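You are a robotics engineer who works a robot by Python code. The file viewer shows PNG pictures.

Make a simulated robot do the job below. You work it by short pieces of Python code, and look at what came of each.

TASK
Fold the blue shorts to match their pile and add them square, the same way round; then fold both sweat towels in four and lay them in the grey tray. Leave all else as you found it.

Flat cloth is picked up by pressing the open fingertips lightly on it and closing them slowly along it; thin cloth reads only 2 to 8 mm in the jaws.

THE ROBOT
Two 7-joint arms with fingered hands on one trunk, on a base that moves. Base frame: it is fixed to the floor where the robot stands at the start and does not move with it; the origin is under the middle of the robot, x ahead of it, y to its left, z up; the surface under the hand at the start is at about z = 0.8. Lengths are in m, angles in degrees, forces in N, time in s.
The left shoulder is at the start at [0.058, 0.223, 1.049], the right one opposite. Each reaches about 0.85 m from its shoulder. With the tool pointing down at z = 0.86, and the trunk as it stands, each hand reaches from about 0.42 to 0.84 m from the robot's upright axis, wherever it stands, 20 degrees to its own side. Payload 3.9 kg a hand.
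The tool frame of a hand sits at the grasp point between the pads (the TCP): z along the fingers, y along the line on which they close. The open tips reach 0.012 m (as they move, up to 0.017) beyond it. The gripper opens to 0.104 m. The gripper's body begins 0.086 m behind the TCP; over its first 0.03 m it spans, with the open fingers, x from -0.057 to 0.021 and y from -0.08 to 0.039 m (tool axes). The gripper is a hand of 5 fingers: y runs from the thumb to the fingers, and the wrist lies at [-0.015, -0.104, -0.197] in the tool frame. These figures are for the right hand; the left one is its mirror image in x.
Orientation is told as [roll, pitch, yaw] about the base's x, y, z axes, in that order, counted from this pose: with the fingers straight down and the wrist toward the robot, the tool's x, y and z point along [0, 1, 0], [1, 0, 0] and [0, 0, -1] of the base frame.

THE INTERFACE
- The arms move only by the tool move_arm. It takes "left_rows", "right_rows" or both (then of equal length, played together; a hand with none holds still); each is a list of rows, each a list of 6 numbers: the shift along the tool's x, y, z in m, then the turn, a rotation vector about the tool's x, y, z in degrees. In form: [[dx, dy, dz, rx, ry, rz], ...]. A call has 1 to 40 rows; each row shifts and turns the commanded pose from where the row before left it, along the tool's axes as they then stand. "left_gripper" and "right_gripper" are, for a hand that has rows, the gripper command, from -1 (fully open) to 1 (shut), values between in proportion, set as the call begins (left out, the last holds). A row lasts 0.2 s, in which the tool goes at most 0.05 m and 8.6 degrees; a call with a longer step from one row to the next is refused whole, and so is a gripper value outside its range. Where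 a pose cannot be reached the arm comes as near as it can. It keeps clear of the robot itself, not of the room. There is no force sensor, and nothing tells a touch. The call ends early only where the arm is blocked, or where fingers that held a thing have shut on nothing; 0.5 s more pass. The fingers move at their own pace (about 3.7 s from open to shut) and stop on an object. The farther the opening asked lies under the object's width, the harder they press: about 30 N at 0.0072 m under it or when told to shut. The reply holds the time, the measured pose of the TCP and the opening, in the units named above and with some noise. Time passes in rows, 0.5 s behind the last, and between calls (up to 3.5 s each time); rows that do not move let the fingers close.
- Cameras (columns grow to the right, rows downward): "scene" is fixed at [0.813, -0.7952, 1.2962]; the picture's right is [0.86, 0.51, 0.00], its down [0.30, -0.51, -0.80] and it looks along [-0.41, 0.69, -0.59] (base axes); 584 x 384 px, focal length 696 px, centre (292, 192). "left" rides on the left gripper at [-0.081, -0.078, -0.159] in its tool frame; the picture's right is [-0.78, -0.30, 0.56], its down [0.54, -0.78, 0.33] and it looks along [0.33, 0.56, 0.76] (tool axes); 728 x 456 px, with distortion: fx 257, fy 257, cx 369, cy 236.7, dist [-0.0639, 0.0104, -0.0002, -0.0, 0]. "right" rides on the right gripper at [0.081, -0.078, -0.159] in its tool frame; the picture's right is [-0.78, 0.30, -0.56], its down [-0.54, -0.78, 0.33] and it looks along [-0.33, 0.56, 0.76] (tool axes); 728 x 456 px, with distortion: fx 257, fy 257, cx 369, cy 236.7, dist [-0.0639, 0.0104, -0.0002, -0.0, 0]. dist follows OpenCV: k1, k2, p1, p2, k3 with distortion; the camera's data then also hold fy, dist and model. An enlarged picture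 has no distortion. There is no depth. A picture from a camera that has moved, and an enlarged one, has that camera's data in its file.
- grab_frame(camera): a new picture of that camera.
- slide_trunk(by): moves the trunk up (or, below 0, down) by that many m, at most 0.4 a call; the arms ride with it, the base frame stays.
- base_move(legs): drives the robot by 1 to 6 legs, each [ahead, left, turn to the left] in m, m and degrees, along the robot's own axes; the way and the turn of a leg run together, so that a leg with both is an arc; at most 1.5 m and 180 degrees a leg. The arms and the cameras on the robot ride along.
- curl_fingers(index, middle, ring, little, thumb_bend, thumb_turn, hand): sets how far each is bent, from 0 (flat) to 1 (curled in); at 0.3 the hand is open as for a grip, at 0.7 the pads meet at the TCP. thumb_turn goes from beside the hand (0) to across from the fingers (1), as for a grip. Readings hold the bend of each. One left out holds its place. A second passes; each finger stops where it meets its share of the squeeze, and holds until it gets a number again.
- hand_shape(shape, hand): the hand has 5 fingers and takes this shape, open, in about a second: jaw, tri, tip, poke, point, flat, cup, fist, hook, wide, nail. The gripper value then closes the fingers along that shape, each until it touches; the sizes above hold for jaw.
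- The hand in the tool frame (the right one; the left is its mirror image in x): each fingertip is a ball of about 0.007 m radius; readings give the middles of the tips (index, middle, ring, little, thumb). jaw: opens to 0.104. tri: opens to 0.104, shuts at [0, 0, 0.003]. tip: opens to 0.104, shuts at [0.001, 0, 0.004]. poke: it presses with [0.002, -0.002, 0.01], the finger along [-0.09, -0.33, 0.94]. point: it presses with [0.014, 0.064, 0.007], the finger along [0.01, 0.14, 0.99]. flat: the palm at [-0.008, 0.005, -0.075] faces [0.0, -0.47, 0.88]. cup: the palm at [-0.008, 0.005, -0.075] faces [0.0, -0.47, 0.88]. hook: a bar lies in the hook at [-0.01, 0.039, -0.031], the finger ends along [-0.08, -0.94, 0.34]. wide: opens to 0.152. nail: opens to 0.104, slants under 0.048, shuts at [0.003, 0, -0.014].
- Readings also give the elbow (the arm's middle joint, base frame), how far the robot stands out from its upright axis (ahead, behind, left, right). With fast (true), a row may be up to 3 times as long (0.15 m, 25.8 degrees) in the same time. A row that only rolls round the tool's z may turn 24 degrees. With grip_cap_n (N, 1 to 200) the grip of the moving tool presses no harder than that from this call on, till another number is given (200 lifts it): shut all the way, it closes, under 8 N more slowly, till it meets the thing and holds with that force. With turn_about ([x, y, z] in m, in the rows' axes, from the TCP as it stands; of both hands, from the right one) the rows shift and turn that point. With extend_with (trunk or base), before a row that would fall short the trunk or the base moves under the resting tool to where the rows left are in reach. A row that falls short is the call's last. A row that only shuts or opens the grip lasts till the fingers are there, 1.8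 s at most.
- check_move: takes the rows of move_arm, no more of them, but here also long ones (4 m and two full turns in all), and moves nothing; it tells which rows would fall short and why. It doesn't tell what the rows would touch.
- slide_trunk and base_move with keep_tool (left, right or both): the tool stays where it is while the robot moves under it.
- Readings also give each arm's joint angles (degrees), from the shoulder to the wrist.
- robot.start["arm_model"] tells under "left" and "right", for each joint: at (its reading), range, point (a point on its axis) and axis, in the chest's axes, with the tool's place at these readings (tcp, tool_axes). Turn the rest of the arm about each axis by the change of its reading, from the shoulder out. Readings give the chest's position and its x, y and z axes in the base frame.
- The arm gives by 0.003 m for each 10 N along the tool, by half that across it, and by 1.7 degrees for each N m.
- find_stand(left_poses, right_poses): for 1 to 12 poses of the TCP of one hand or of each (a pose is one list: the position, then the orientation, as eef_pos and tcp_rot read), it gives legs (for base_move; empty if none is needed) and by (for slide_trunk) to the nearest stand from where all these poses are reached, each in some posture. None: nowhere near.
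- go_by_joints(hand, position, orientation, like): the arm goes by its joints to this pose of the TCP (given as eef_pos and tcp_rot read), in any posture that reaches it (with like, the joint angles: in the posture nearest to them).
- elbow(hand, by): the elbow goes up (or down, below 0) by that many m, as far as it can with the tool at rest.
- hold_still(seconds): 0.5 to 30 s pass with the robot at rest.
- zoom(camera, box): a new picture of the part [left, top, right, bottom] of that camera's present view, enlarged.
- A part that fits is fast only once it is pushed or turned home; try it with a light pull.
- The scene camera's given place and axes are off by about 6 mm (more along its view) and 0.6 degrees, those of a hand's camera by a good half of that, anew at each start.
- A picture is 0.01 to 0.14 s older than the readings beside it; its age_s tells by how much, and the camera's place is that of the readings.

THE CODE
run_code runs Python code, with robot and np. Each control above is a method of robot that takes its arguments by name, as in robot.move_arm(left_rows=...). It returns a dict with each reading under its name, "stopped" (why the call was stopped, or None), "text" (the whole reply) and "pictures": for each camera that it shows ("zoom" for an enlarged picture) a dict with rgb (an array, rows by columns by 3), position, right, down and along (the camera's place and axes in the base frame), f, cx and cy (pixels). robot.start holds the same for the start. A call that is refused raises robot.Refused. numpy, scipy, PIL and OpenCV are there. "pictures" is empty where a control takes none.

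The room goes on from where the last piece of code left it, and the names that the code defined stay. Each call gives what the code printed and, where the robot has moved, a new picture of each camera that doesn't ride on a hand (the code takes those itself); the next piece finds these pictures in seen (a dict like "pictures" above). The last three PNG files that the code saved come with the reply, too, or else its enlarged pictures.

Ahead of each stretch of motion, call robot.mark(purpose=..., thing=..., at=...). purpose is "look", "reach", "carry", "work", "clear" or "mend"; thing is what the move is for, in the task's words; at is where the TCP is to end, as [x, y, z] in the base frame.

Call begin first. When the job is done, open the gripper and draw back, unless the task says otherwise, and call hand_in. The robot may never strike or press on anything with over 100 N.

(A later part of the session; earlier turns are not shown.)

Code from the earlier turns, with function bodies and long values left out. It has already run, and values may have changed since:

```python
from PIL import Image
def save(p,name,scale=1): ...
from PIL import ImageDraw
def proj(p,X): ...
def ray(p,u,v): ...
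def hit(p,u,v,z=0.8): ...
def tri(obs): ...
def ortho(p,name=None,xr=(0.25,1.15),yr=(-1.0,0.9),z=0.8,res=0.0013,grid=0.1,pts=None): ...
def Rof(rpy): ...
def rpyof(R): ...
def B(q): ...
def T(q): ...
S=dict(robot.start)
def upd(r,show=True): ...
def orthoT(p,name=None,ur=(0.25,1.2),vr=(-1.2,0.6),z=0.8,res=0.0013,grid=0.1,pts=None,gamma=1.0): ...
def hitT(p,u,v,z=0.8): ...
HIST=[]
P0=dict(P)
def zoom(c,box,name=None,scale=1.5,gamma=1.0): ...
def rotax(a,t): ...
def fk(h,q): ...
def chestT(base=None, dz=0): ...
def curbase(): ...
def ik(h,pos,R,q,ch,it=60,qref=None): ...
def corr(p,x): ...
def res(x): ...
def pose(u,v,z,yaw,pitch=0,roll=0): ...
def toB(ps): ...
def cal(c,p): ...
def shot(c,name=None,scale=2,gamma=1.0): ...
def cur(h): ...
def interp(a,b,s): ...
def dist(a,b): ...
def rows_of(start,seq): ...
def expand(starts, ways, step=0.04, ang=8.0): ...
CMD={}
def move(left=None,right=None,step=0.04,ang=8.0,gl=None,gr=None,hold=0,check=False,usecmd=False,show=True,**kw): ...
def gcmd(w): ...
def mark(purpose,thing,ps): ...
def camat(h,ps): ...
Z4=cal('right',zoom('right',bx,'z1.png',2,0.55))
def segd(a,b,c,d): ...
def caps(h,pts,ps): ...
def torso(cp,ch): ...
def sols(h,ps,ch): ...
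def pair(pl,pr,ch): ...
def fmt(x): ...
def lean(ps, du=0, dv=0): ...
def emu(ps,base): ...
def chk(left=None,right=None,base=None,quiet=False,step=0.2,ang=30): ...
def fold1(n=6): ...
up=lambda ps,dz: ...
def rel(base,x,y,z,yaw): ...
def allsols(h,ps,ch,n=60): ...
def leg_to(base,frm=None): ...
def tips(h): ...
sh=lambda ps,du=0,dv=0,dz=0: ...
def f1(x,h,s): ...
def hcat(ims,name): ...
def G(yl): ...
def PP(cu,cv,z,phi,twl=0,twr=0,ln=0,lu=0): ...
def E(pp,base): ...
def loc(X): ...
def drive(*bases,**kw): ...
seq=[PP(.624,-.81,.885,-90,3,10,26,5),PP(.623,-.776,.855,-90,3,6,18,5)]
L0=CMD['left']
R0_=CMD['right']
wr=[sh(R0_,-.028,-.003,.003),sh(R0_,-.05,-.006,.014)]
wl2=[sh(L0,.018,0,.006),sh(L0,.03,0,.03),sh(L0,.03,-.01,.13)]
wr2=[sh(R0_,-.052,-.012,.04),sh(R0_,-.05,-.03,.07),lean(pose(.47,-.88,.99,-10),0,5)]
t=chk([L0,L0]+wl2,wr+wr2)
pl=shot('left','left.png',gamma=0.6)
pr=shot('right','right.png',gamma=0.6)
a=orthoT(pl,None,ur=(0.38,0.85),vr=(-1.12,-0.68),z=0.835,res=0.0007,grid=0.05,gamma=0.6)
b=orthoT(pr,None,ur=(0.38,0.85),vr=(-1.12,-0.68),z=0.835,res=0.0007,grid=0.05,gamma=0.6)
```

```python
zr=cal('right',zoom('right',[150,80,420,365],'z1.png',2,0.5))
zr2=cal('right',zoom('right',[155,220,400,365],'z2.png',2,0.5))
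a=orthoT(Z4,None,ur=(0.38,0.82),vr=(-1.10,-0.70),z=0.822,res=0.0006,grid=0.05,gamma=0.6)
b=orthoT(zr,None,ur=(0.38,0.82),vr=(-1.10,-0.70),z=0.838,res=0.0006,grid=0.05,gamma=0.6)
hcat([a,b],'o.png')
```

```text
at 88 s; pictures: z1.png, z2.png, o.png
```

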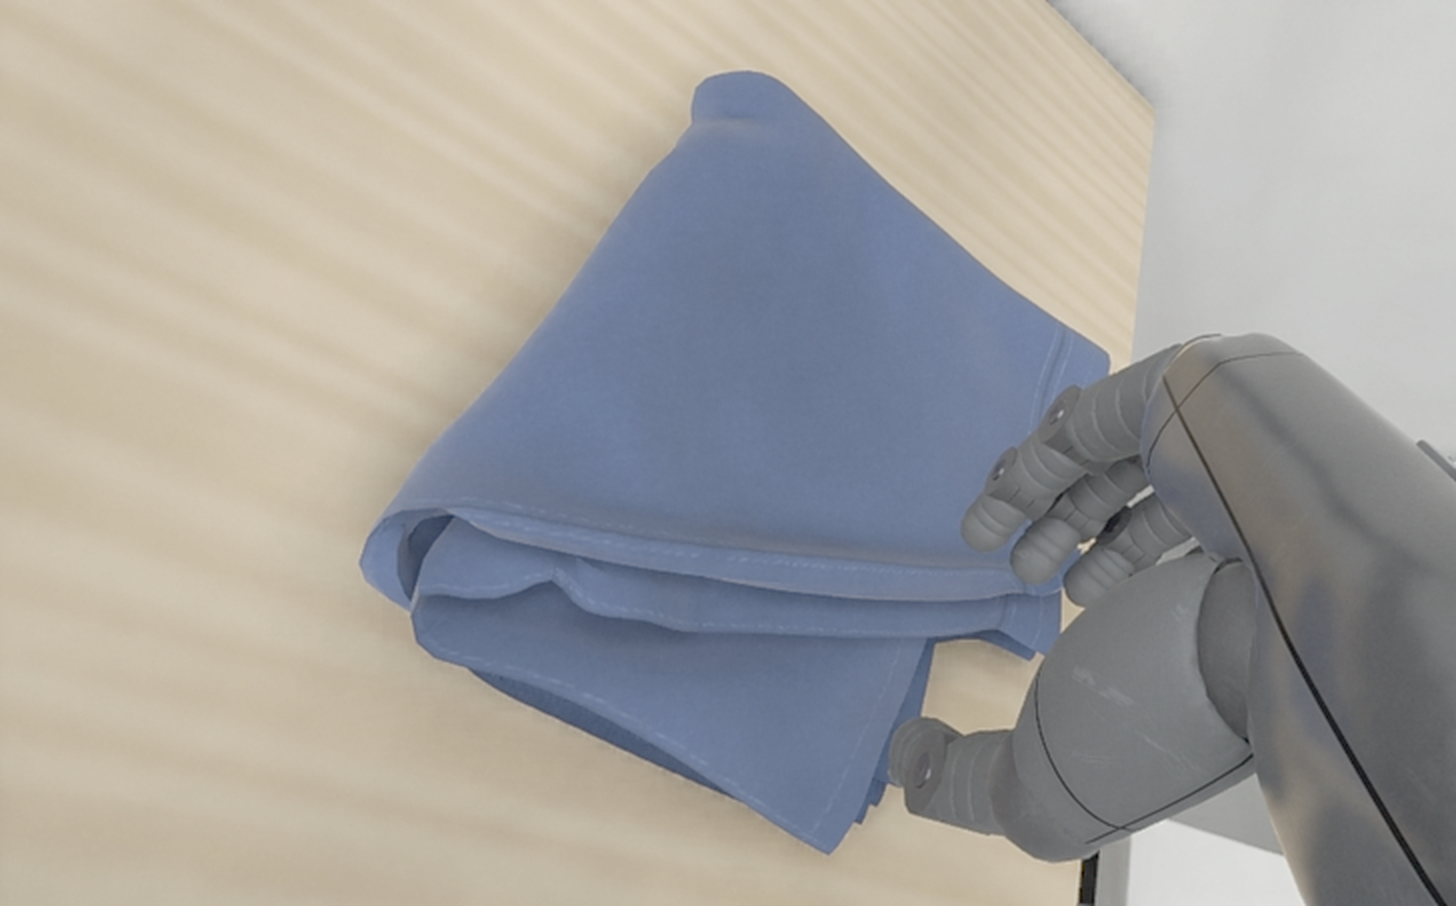

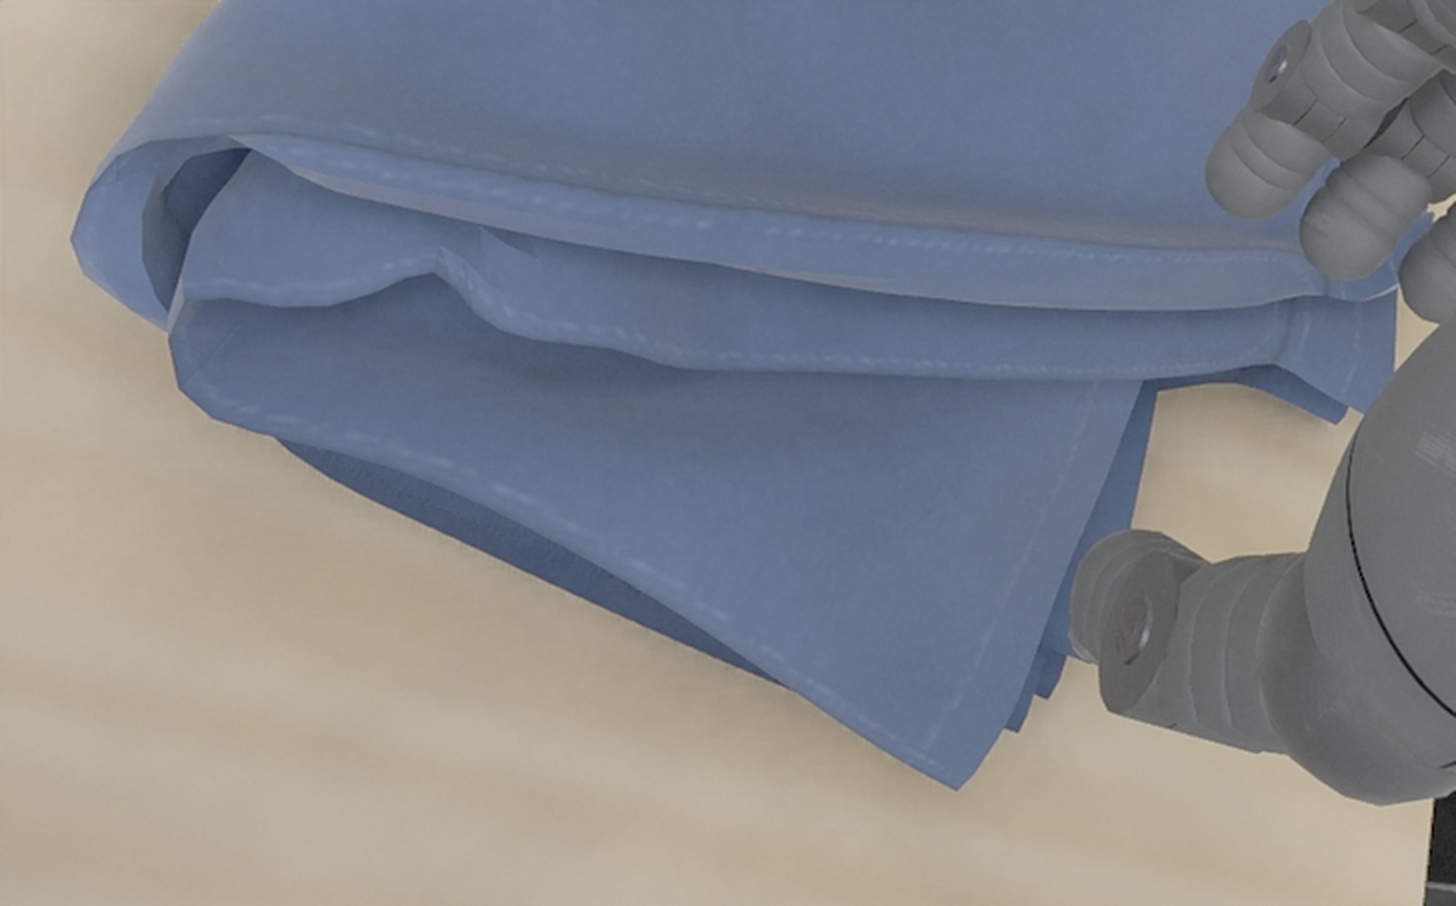

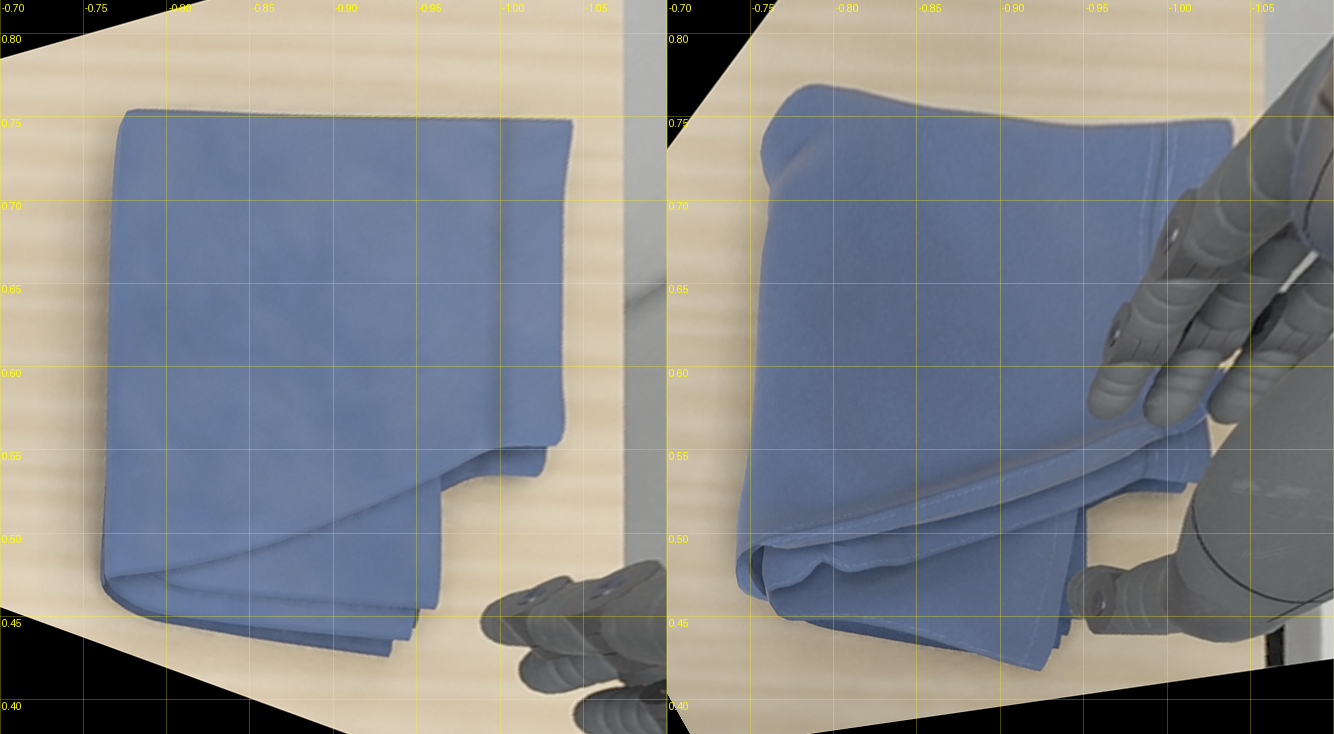

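```python
ZG=cal('scene',zoom('scene',[370,50,540,200],'z1.png',2.5,0.7))
ZR=cal('scene',zoom('scene',[450,0,584,110],'z2.png',2.5,0.7))
for i,(c,p) in enumerate(HIST): print(i,c,T(p['position']).round(2),end='; ')
```

```text
0 left [ 0.44 -0.49  1.09]; 1 right [ 0.27 -0.73  1.1 ]; 2 right [ 0.37 -0.67  1.19]; 3 left [ 0.59 -0.08  1.06]; 4 right [ 0.28 -0.26  1.08]; 5 scene [ 0.91 -0.68  1.3 ]; 6 left [ 0.76 -0.07  0.98]; 7 right [ 0.39 -0.1   0.99]; 8 left [ 0.77 -0.06  0.95]; 9 right [ 0.39 -0.1   0.97]; 10 left [ 0.76 -0.12  1.  ]; 11 right [ 0.39 -0.2   1.05]; 12 left [ 0.72 -0.41  1.  ]; 13 right [ 0.39 -0.65  1.04]; 14 left [ 0.72 -0.45  0.95]; 15 right [ 0.39 -0.72  0.94]; 16 scene [ 0.91 -0.68  1.3 ]; 17 left [ 0.7  -0.45  0.99]; 18 right [ 0.39 -0.76  1.  ]; 19 scene [ 0.91 -0.68  1.3 ]; 20 left [ 0.56 -0.25  1.  ]; 21 right [ 0.56 -0.69  1.  ]; 22 left [ 0.55 -0.25  0.97]; 23 right [ 0.56 -0.69  0.96]; 24 right [ 0.56 -0.67  0.97]; 25 left [ 0.56 -0.26  1.02]; 26 right [ 0.56 -0.67  1.02]; 27 right [ 0.56 -0.67  0.99]; 28 right [ 0.56 -0.65  0.96]; 29 left [ 0.56 -0.26  1.02]; 30 right [ 0.56 -0.65  1.02]; 31 left [ 0.7  -0.08  1.26]; 32 right [ 0.43 -0.29  1.25]; 33 scene [ 0.91 -0.68  1.3 ]; 34 left [ 0.79 -0.89  1.14]; 35 right [ 0.42 -0.9   1.14]; 36 left [ 0.79 -0.87  0.98]; 37 right [ 0.4 -0.9  1. ]; 38 left [ 0.79 -0.69  1.  ]; 39 right [ 0.41 -0.72  1.  ]; 40 left [ 0.79 -0.64  0.98]; 41 right [ 0.41 -0.66  0.97]; 42 left [ 0.82 -0.65  1.11]; 43 right [ 0.4  -0.77  1.14];
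at 88 s; pictures: z1.png, z2.png
```

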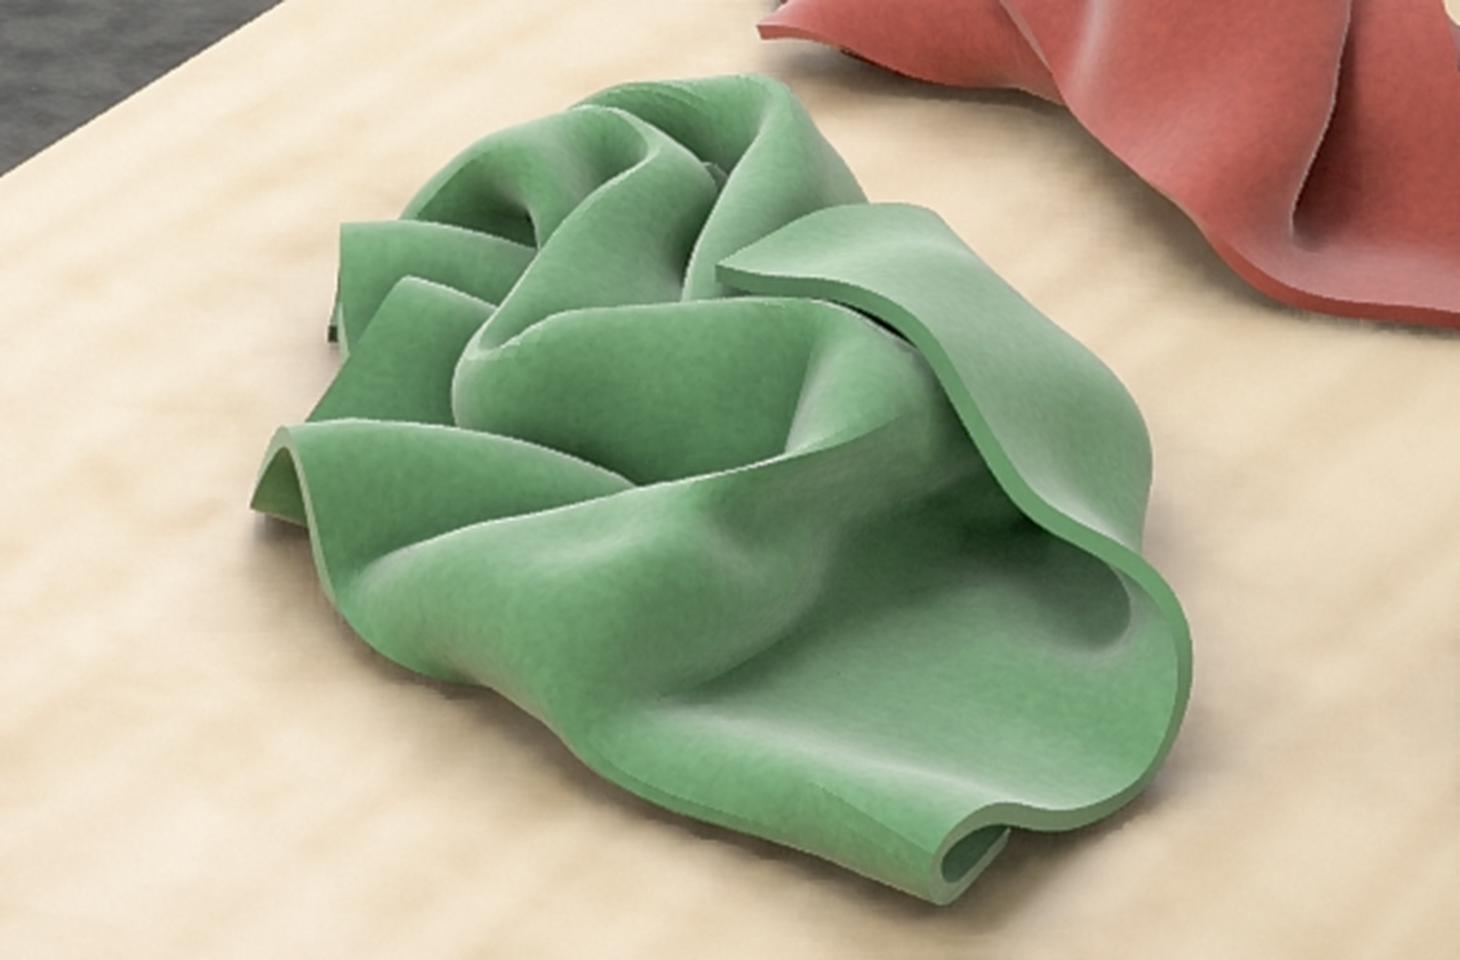

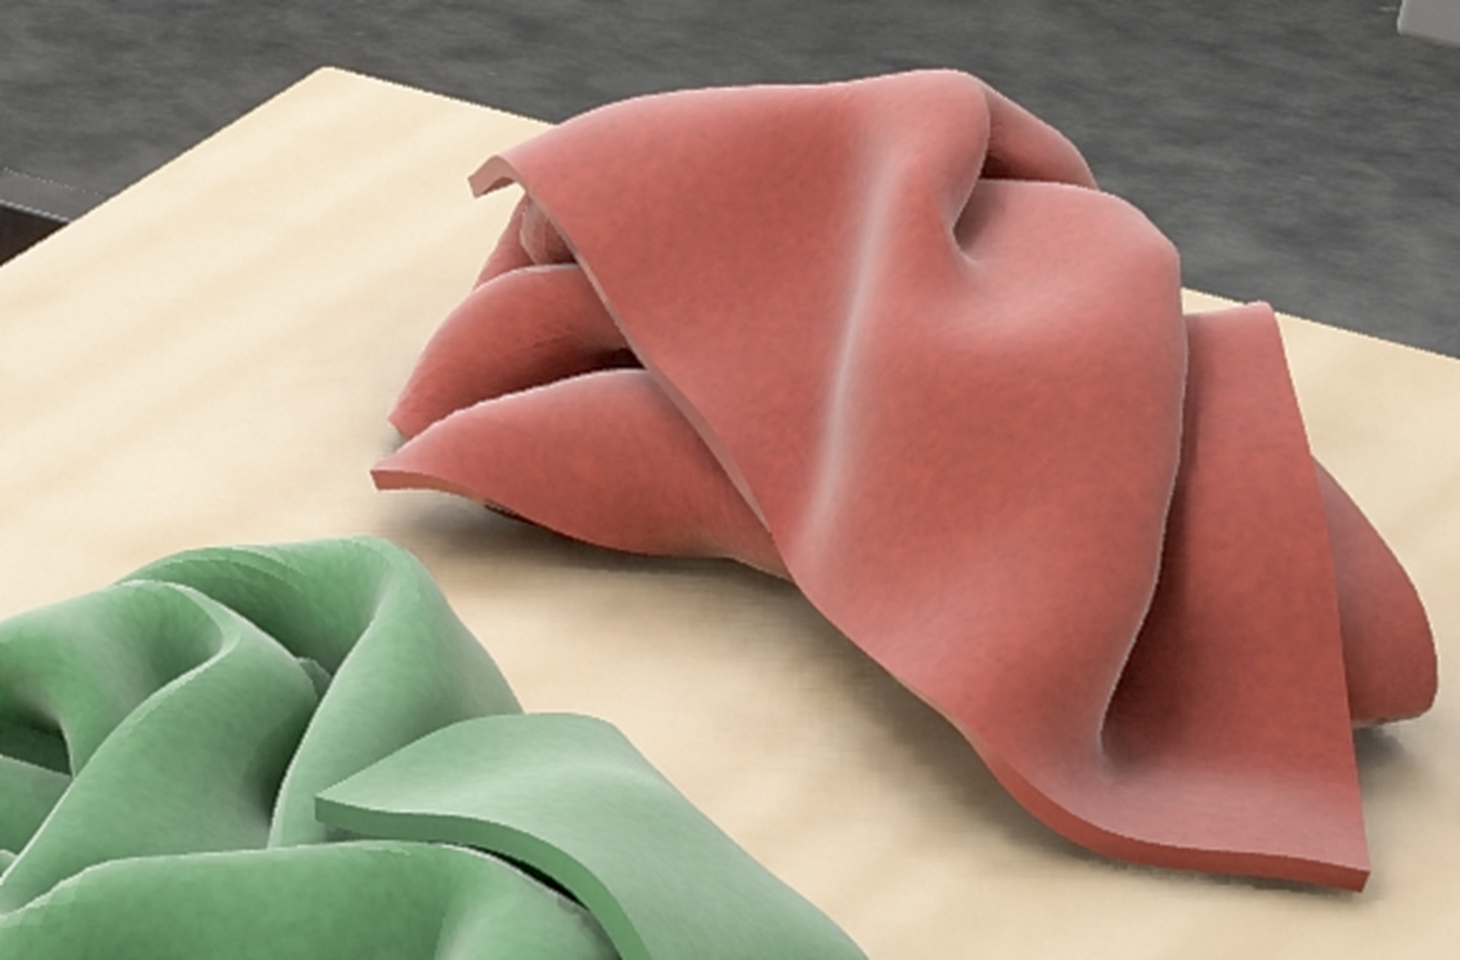

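```python
def crop(p,box,s,gamma=0.7):
    im=Image.fromarray(np.clip((p['rgb']/255.)**gamma*255,0,255).astype(np.uint8)).crop(box); im=im.resize((im.width*s,im.height*s),Image.BICUBIC); return im
def epi(im,p,box,s,q,uv,col,zs=(0.80,0.9)):
    D=ImageDraw.Draw(im); pts=[(proj(p,hit(q,uv[0],uv[1],z))-box[:2])*s for z in np.linspace(*zs,6)]
    D.line([tuple(x) for x in pts],fill=col)
    for x in pts: D.ellipse([x[0]-2,x[1]-2,x[0]+2,x[1]+2],outline=col)
CG={'G1':(ZG,(717/2.5,272/2.5),'blue'),'G2':(ZG,(1005/2.5,835/2.5),'red'),'Gf':(ZG,(940/2.5,885/2.5),'yellow'),'R1':(ZR,(1365/2.5,880/2.5),'cyan'),'R2':(ZR,(472/2.5,187/2.5),'blue'),'R3':(ZR,(374/2.5,478/2.5),'yellow')}
for i,box,nm in[(11,(345,40,520,240),'z1.png'),(7,(360,20,560,240),'z2.png'),(32,(0,0,330,130),'z3.png')]:
    s=5 if i!=32 else 4
    p=HIST[i][1]; im=crop(p,box,s)
    for k,(q,uv,col) in CG.items(): epi(im,p,np.array(box),s,q,uv,col)
    im.save(nm)
```

```text
at 88 s; pictures: z1.png, z2.png, z3.png
```

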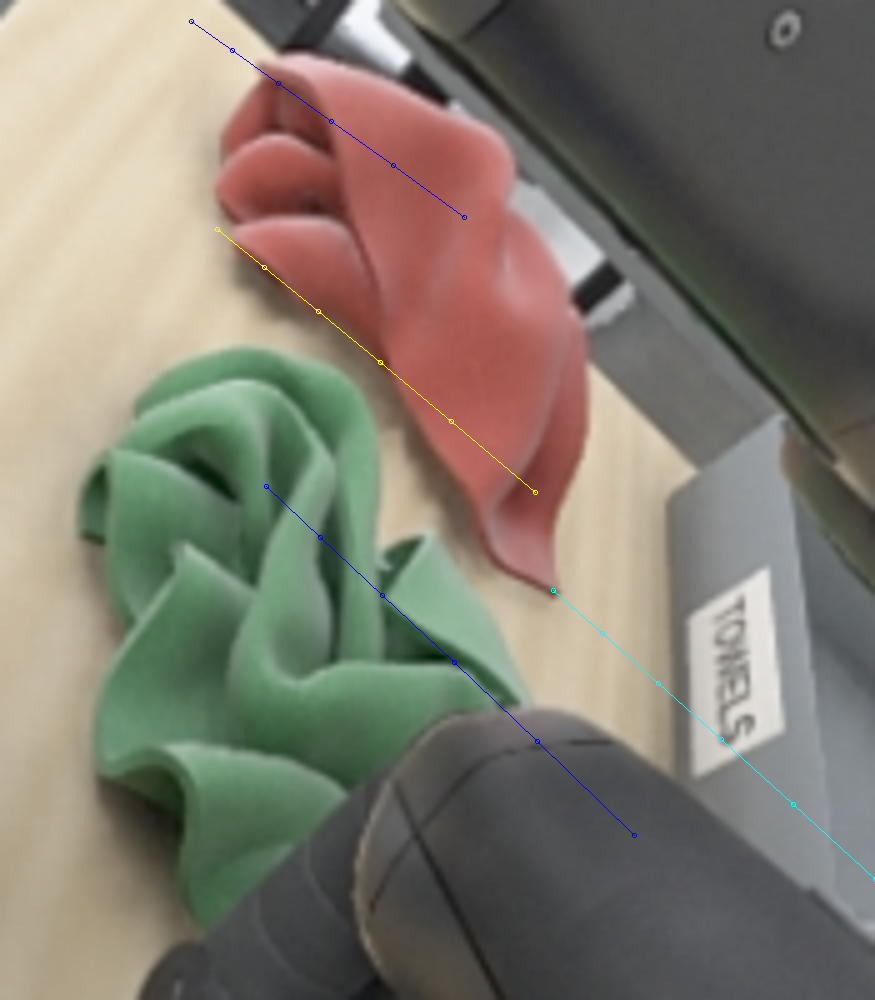

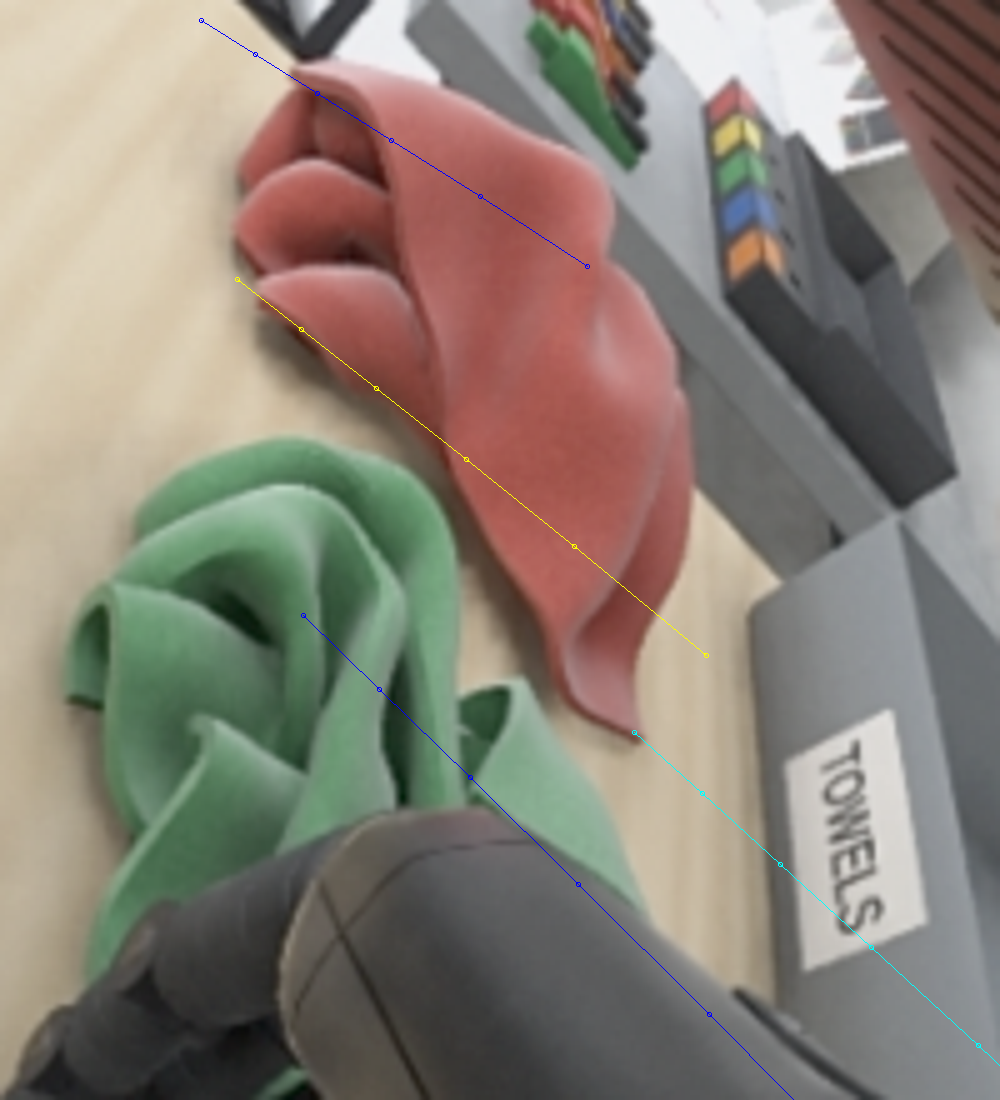

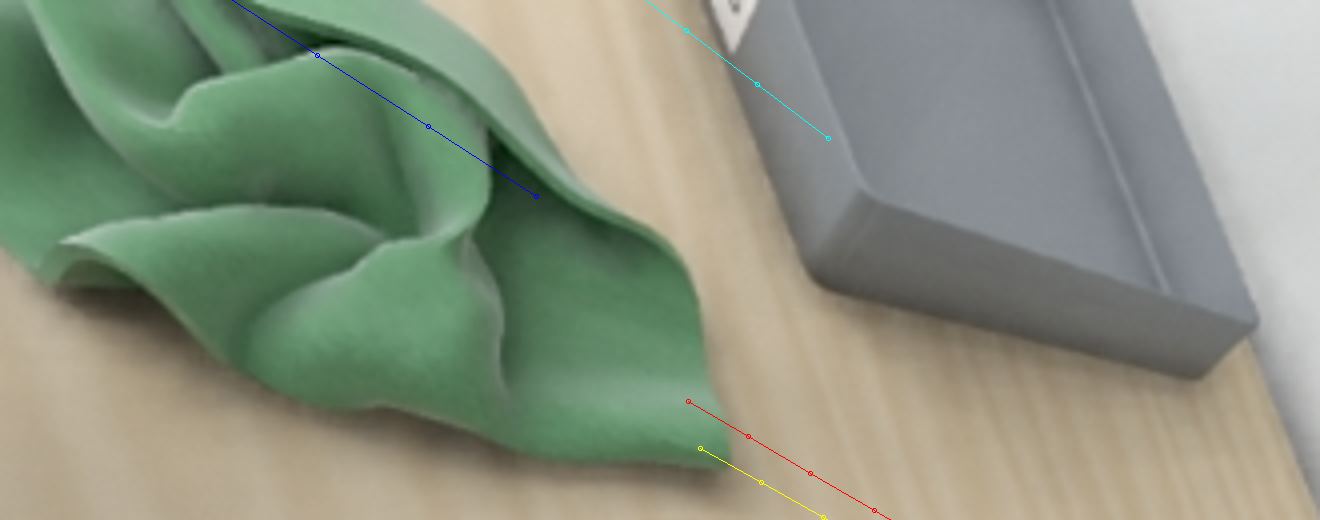

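```python
for k,z in[('G1',0.841),('G2',0.802),('Gf',0.807),('R1',0.802),('R2',0.833),('R3',0.807)]:
    q,uv,_=CG[k]; print(k,hitT(q,*uv,z).round(3))
E1=[(717,272,.841),(830,285,.846),(930,350,.84),(1020,495,.826),(1140,570,.822),(1185,660,.815),(1150,780,.806),(1060,820,.808),(970,825,.816),(937,885,.808),(1005,835,.802)]
X=np.array([hitT(ZG,u/2.5,v/2.5,z) for u,v,z in E1]); print(X.round(3),np.linalg.norm(np.diff(X,axis=0),axis=1).sum())
E2=[(472,187,.833),(510,165,.842),(600,290,.835),(770,530,.82),(830,620,.815),(960,740,.81),(1080,835,.803),(1365,880,.802)]
X=np.array([hitT(ZR,u/2.5,v/2.5,z) for u,v,z in E2]); print(X.round(3),np.linalg.norm(np.diff(X,axis=0),axis=1).sum())
p32=HIST[32][1]; p7=HIST[7][1]; l0=cal('left',P0['left'])
print('tray bottom',hitT(p32,815/4,280/4),hitT(p32,1198/4,378/4),hitT(p7,360+750/5,20+610/5))
X,e=tri([(p32,868/4,195/4),(l0,594/2,352/2)]); print('near-right top',T(X).round(3),e)
X,e=tri([(p32,1257/4,322/4),(l0,585/2,181/2)]); print('far-right top',T(X).round(3),e)
X,e=tri([(p7,1190/2,390/2),(l0,414/2,347/2)]); print('far-left top',T(X).round(3),e)
print('near-left top',hitT(p7,360+897/5,20+513/5,0.865))
```

```text
G1 [0.549 0.152 0.841]
G2 [0.673 0.045 0.802]
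Gf [0.673 0.015 0.807]
R1 [0.672 0.311 0.802]
R2 [0.443 0.423 0.833]
R3 [0.468 0.341 0.807]
[[0.549 0.152 0.841]
 [0.575 0.152 0.846]
 [0.6   0.15  0.84 ]
 [0.633 0.129 0.826]
 [0.663 0.123 0.822]
 [0.681 0.107 0.815]
 [0.689 0.075 0.806]
 [0.682 0.048 0.808]
 [0.673 0.024 0.816]
 [0.673 0.013 0.808]
 [0.673 0.045 0.802]] 0.28557754862862605
[[0.443 0.423 0.833]
 [0.453 0.417 0.842]
 [0.487 0.387 0.835]
 [0.546 0.339 0.82 ]
 [0.567 0.321 0.815]
 [0.601 0.301 0.81 ]
 [0.627 0.294 0.803]
 [0.672 0.311 0.802]] 0.2814337787492965
tray bottom [0.7579377  0.13300006 0.8       ] [1.03179288 0.13392348 0.8       ] [0.76141213 0.48728186 0.8       ]
near-right top [0.742 0.111 0.883] [array([ 0. , -0.1]), array([ 0.1, -0. ])]
far-right top [1.012 0.119 0.878] [array([-0. ,  0.2]), array([-0.2, -0. ])]
far-left top [1.039 0.488 0.869] [array([ 0. , -0.8]), array([ 0.6, -0.4])]
near-left top [0.77473376 0.51200331 0.865     ]
at 88 s; pictures: none, as the robot has not moved
```

```python
B4=(0.10,-0.15,25)
Lp=pose(0.52,0.16,0.98,0); Rp=pose(0.64,0.0,0.98,85)
lp=emu(Lp,B4); rp=emu(Rp,B4); print(lp[0],rp[0])
lm=interp(cur('left'),lp,0.5); lm=(lm[0]+[0.03,0,0.01],lm[1])
t=chk([lm,lp],[interp(cur('right'),rp,0.6),rp]); print(t)
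if t.startswith('every'):
    mark('reach','green towel',Lp)
    move([lm,lp],[interp(cur('right'),rp,0.6),rp],gl=gcmd(.04),gr=gcmd(.04))
    shot('left','left.png',gamma=0.6); shot('right','right.png',gamma=0.6)
```

```text
[ 0.53854276 -0.99789894  0.98      ] [ 0.40130264 -1.14338141  0.98      ]
every row is in reach
t 92.2 stopped None base [0.0748, -0.6527, -62.9] trunk [-0.174, 0.217]
  left T [ 0.5387 -0.9978  0.9803] [ -0.2   0.  -80.1] w 0.0398 q [103.0, 41.0, -69.6, 110.2, 74.6, -83.4, 43.5] elb [ 0.69 -0.65  1.07]
  right T [ 0.4017 -1.1434  0.9798] [-0.1 -0.4  4.8] w 0.0398 q [101.0, 36.8, -68.5, 89.9, 94.9, -75.0, -6.2] elb [ 0.02 -1.14  1.06]
   err left [0.1 0.1 0.3] mm 0.2 deg
   err right [ 0.4 -0.  -0.2] mm 0.4 deg
at 92 s; pictures: scene, left.png, right.png
```

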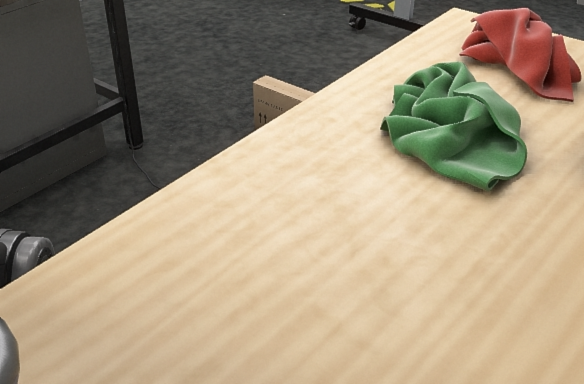

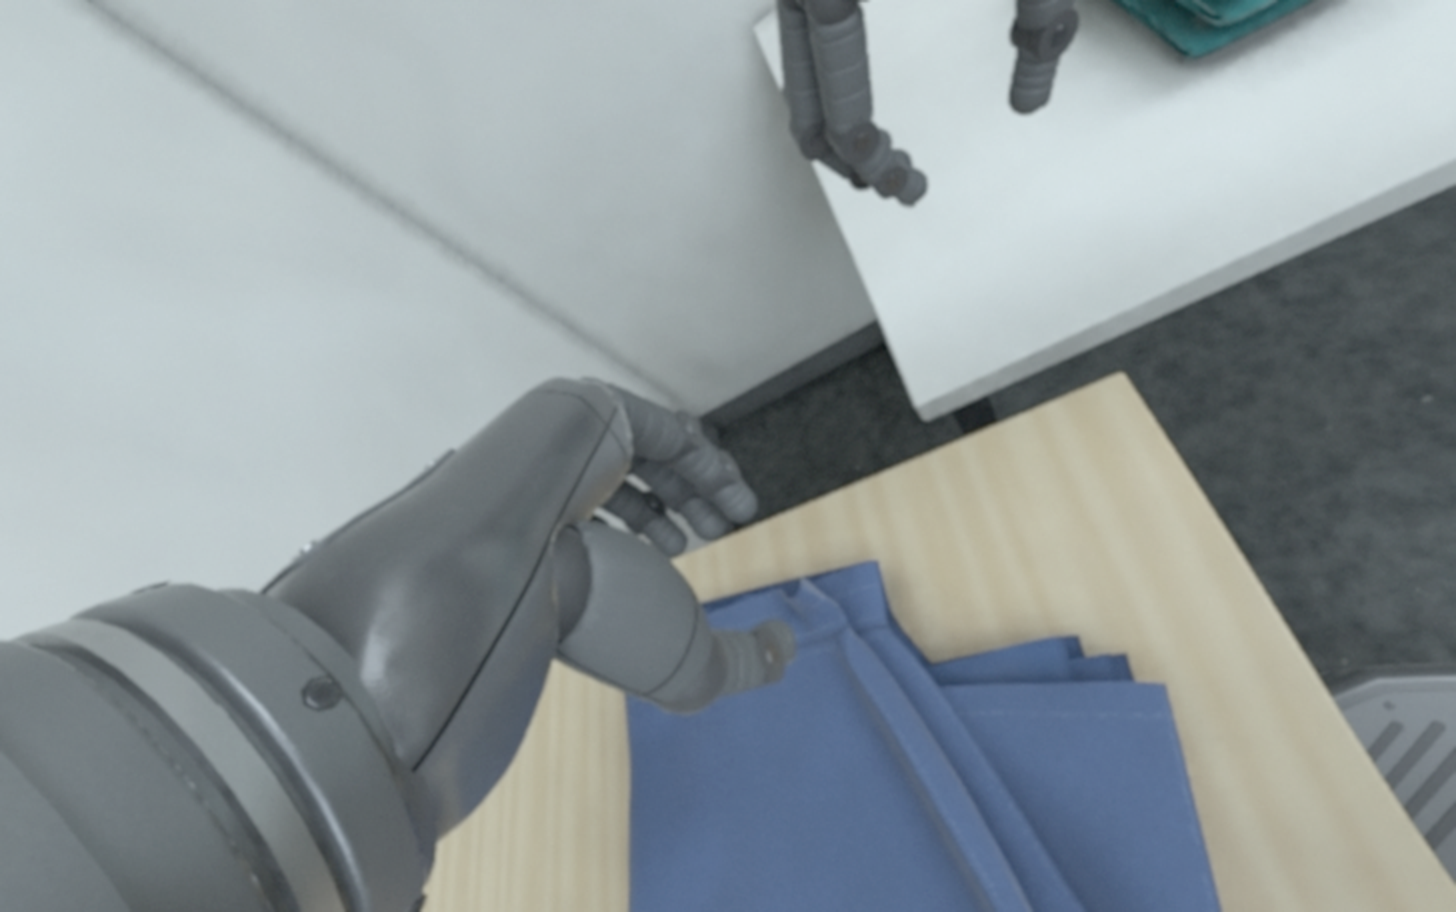

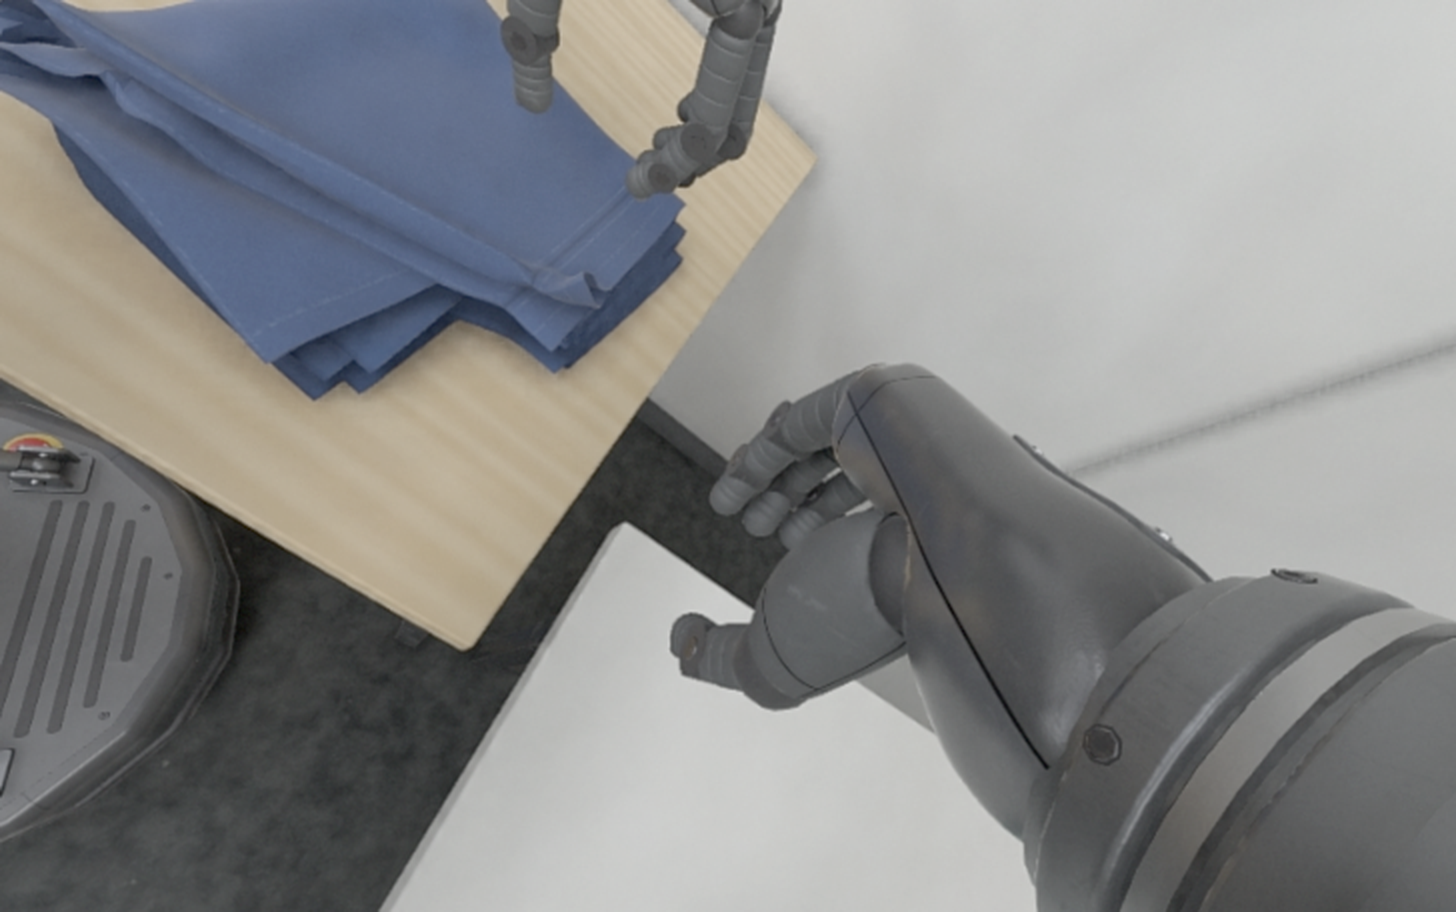

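```python
zoom('right',[90,70,360,210],'z1.png',2,0.5)
drive(B4)
pl=shot('left','left.png',gamma=0.7); pr=shot('right','right.png',gamma=0.7)
```

```text
t 96.1 stopped None base [0.0801, -0.1566, 16.9] trunk [-0.174, 0.218]
  left T [0.5257 0.1596 0.9795] [-0.2  0.1 -0.4] w 0.0398 q [103.0, 41.0, -69.7, 110.2, 74.6, -83.3, 43.5] elb [0.21 0.37 1.07]
  right T [ 6.446e-01 -7.000e-04  9.795e-01] [-0.1 -0.1 84.5] w 0.0398 q [101.2, 36.5, -68.6, 89.7, 94.9, -75.3, -6.1] elb [ 0.57 -0.38  1.06]
base T [ 0.1   -0.144 24.6  ]
at 96 s; pictures: scene, z1.png, left.png, right.png
```

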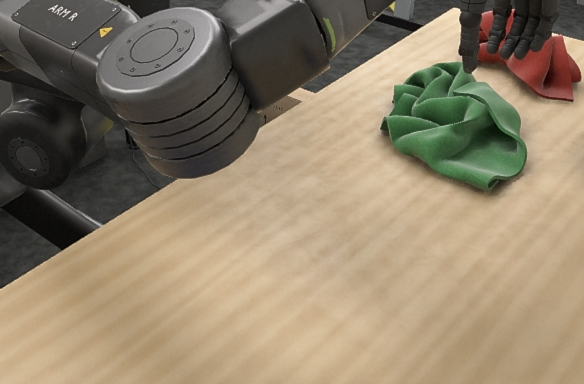

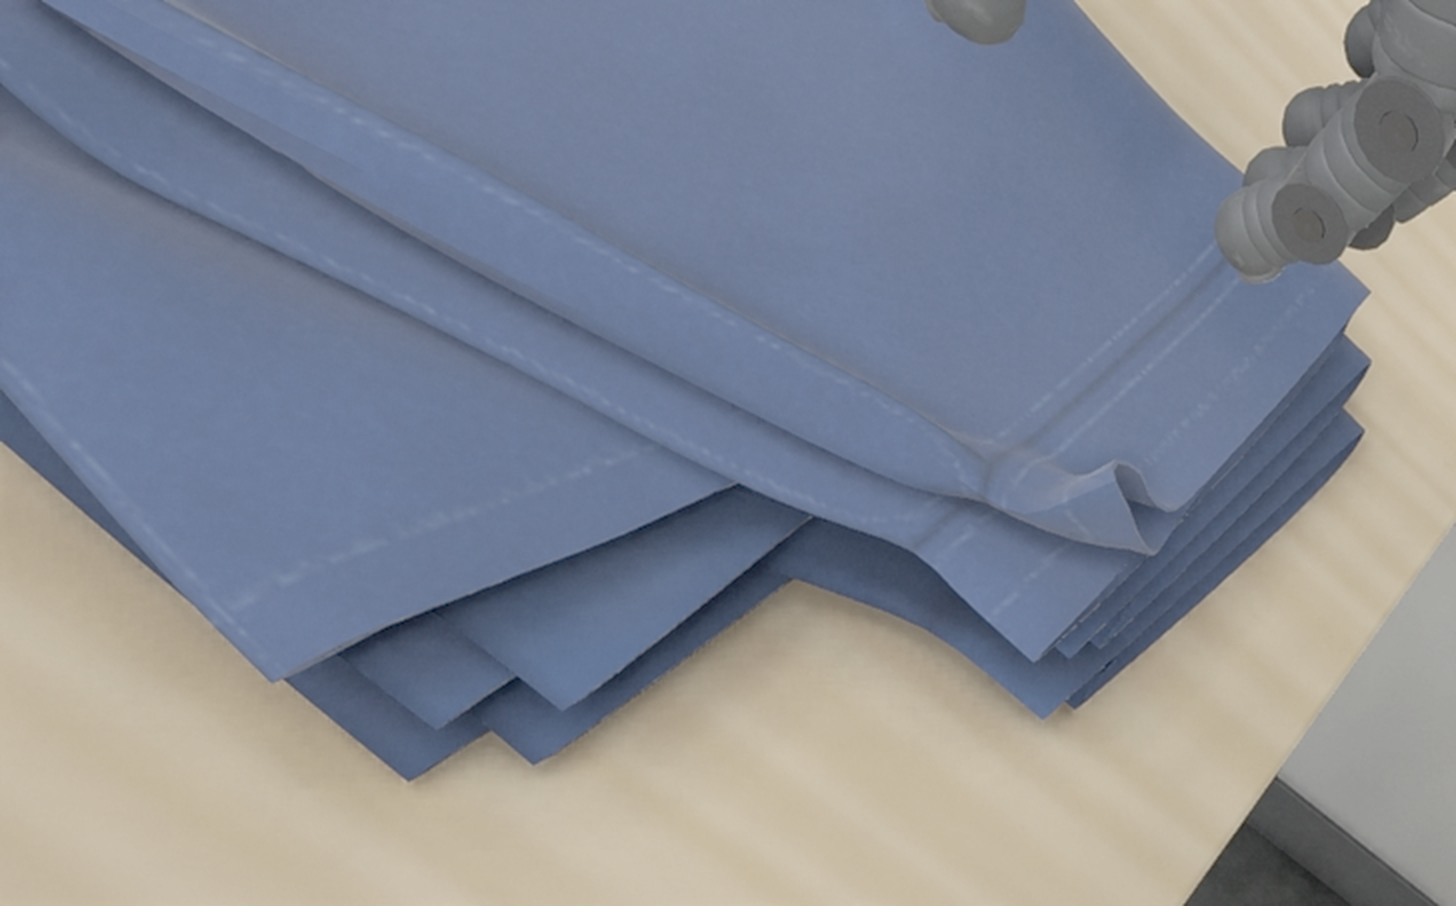

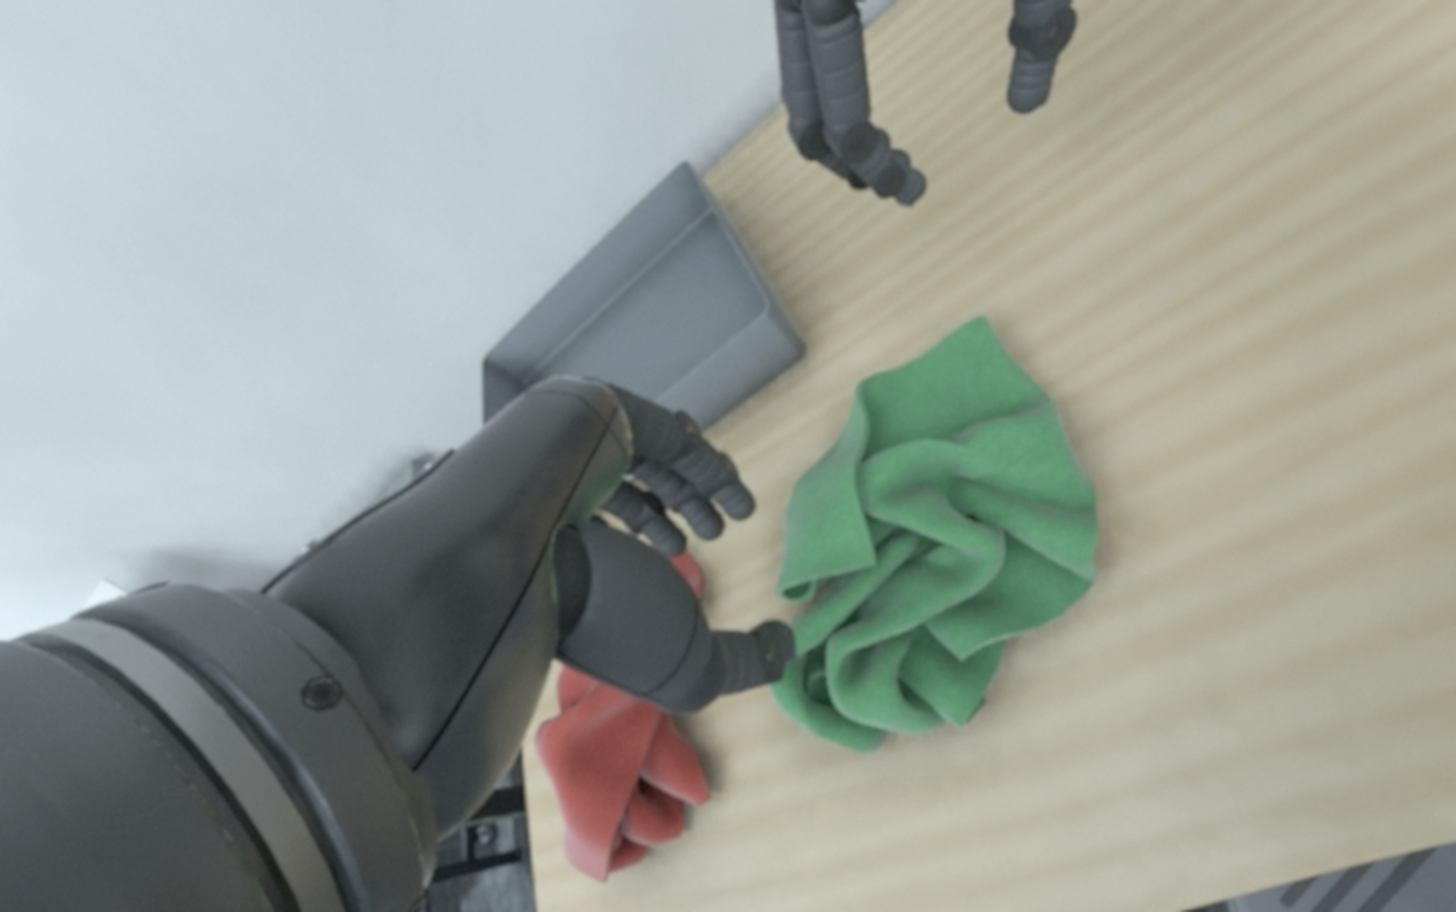

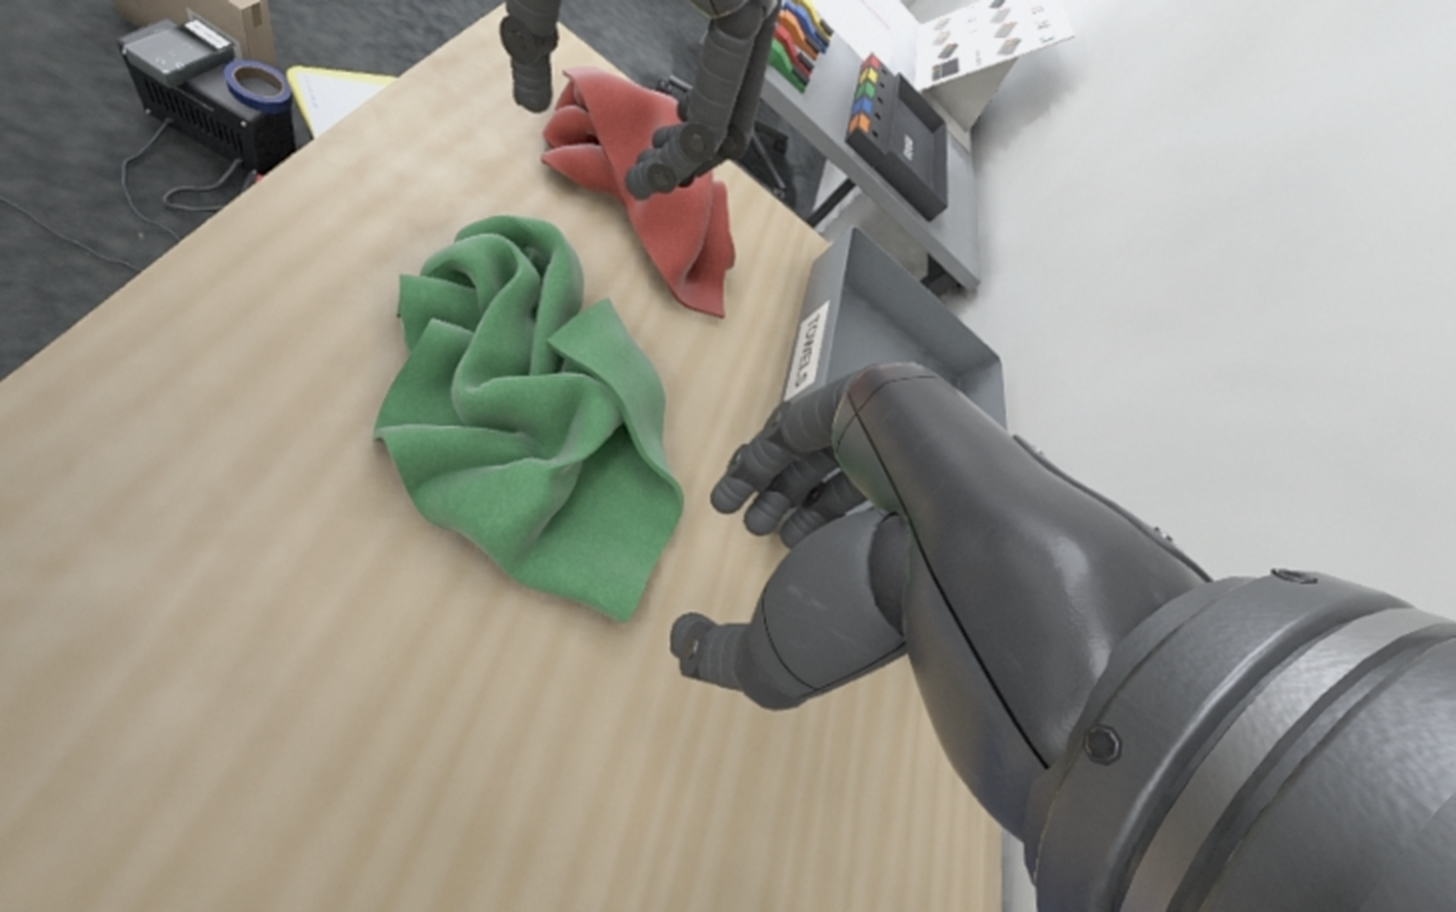

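```python
zl=cal('left',zoom('left',[375,140,565,385],'z1.png',2,0.6))
zr=cal('right',zoom('right',[175,95,355,325],'z2.png',2,0.6))
zl2=cal('left',zoom('left',[380,220,480,330],'z3.png',2,0.6))
for nm,obs in[('G1',[(pl,875/2,565/2),(pr,548/2,342/2),(ZG,717/2.5,272/2.5)]),('flapfold',[(pl,782/2,585/2),(pr,608/2,298/2)]),('Gf',[(pl,983/2,317/2),(pr,626/2,622/2),(ZG,940/2.5,885/2.5)])]:
    X,e=tri(obs); print(nm,T(X).round(4),e)
```

```text
G1 [0.549  0.1466 0.8428] [array([1. , 0.8]), array([ 2.7, -0. ]), array([-3.5,  0.5])]
flapfold [0.5669 0.207  0.8438] [array([1.2, 0.6]), array([ 1.2, -0.3])]
Gf [0.674  0.0055 0.8131] [array([1.2, 1.5]), array([3.3, 0.3]), array([-3.8, -0.7])]
at 96 s; pictures: z1.png, z2.png, z3.png
```

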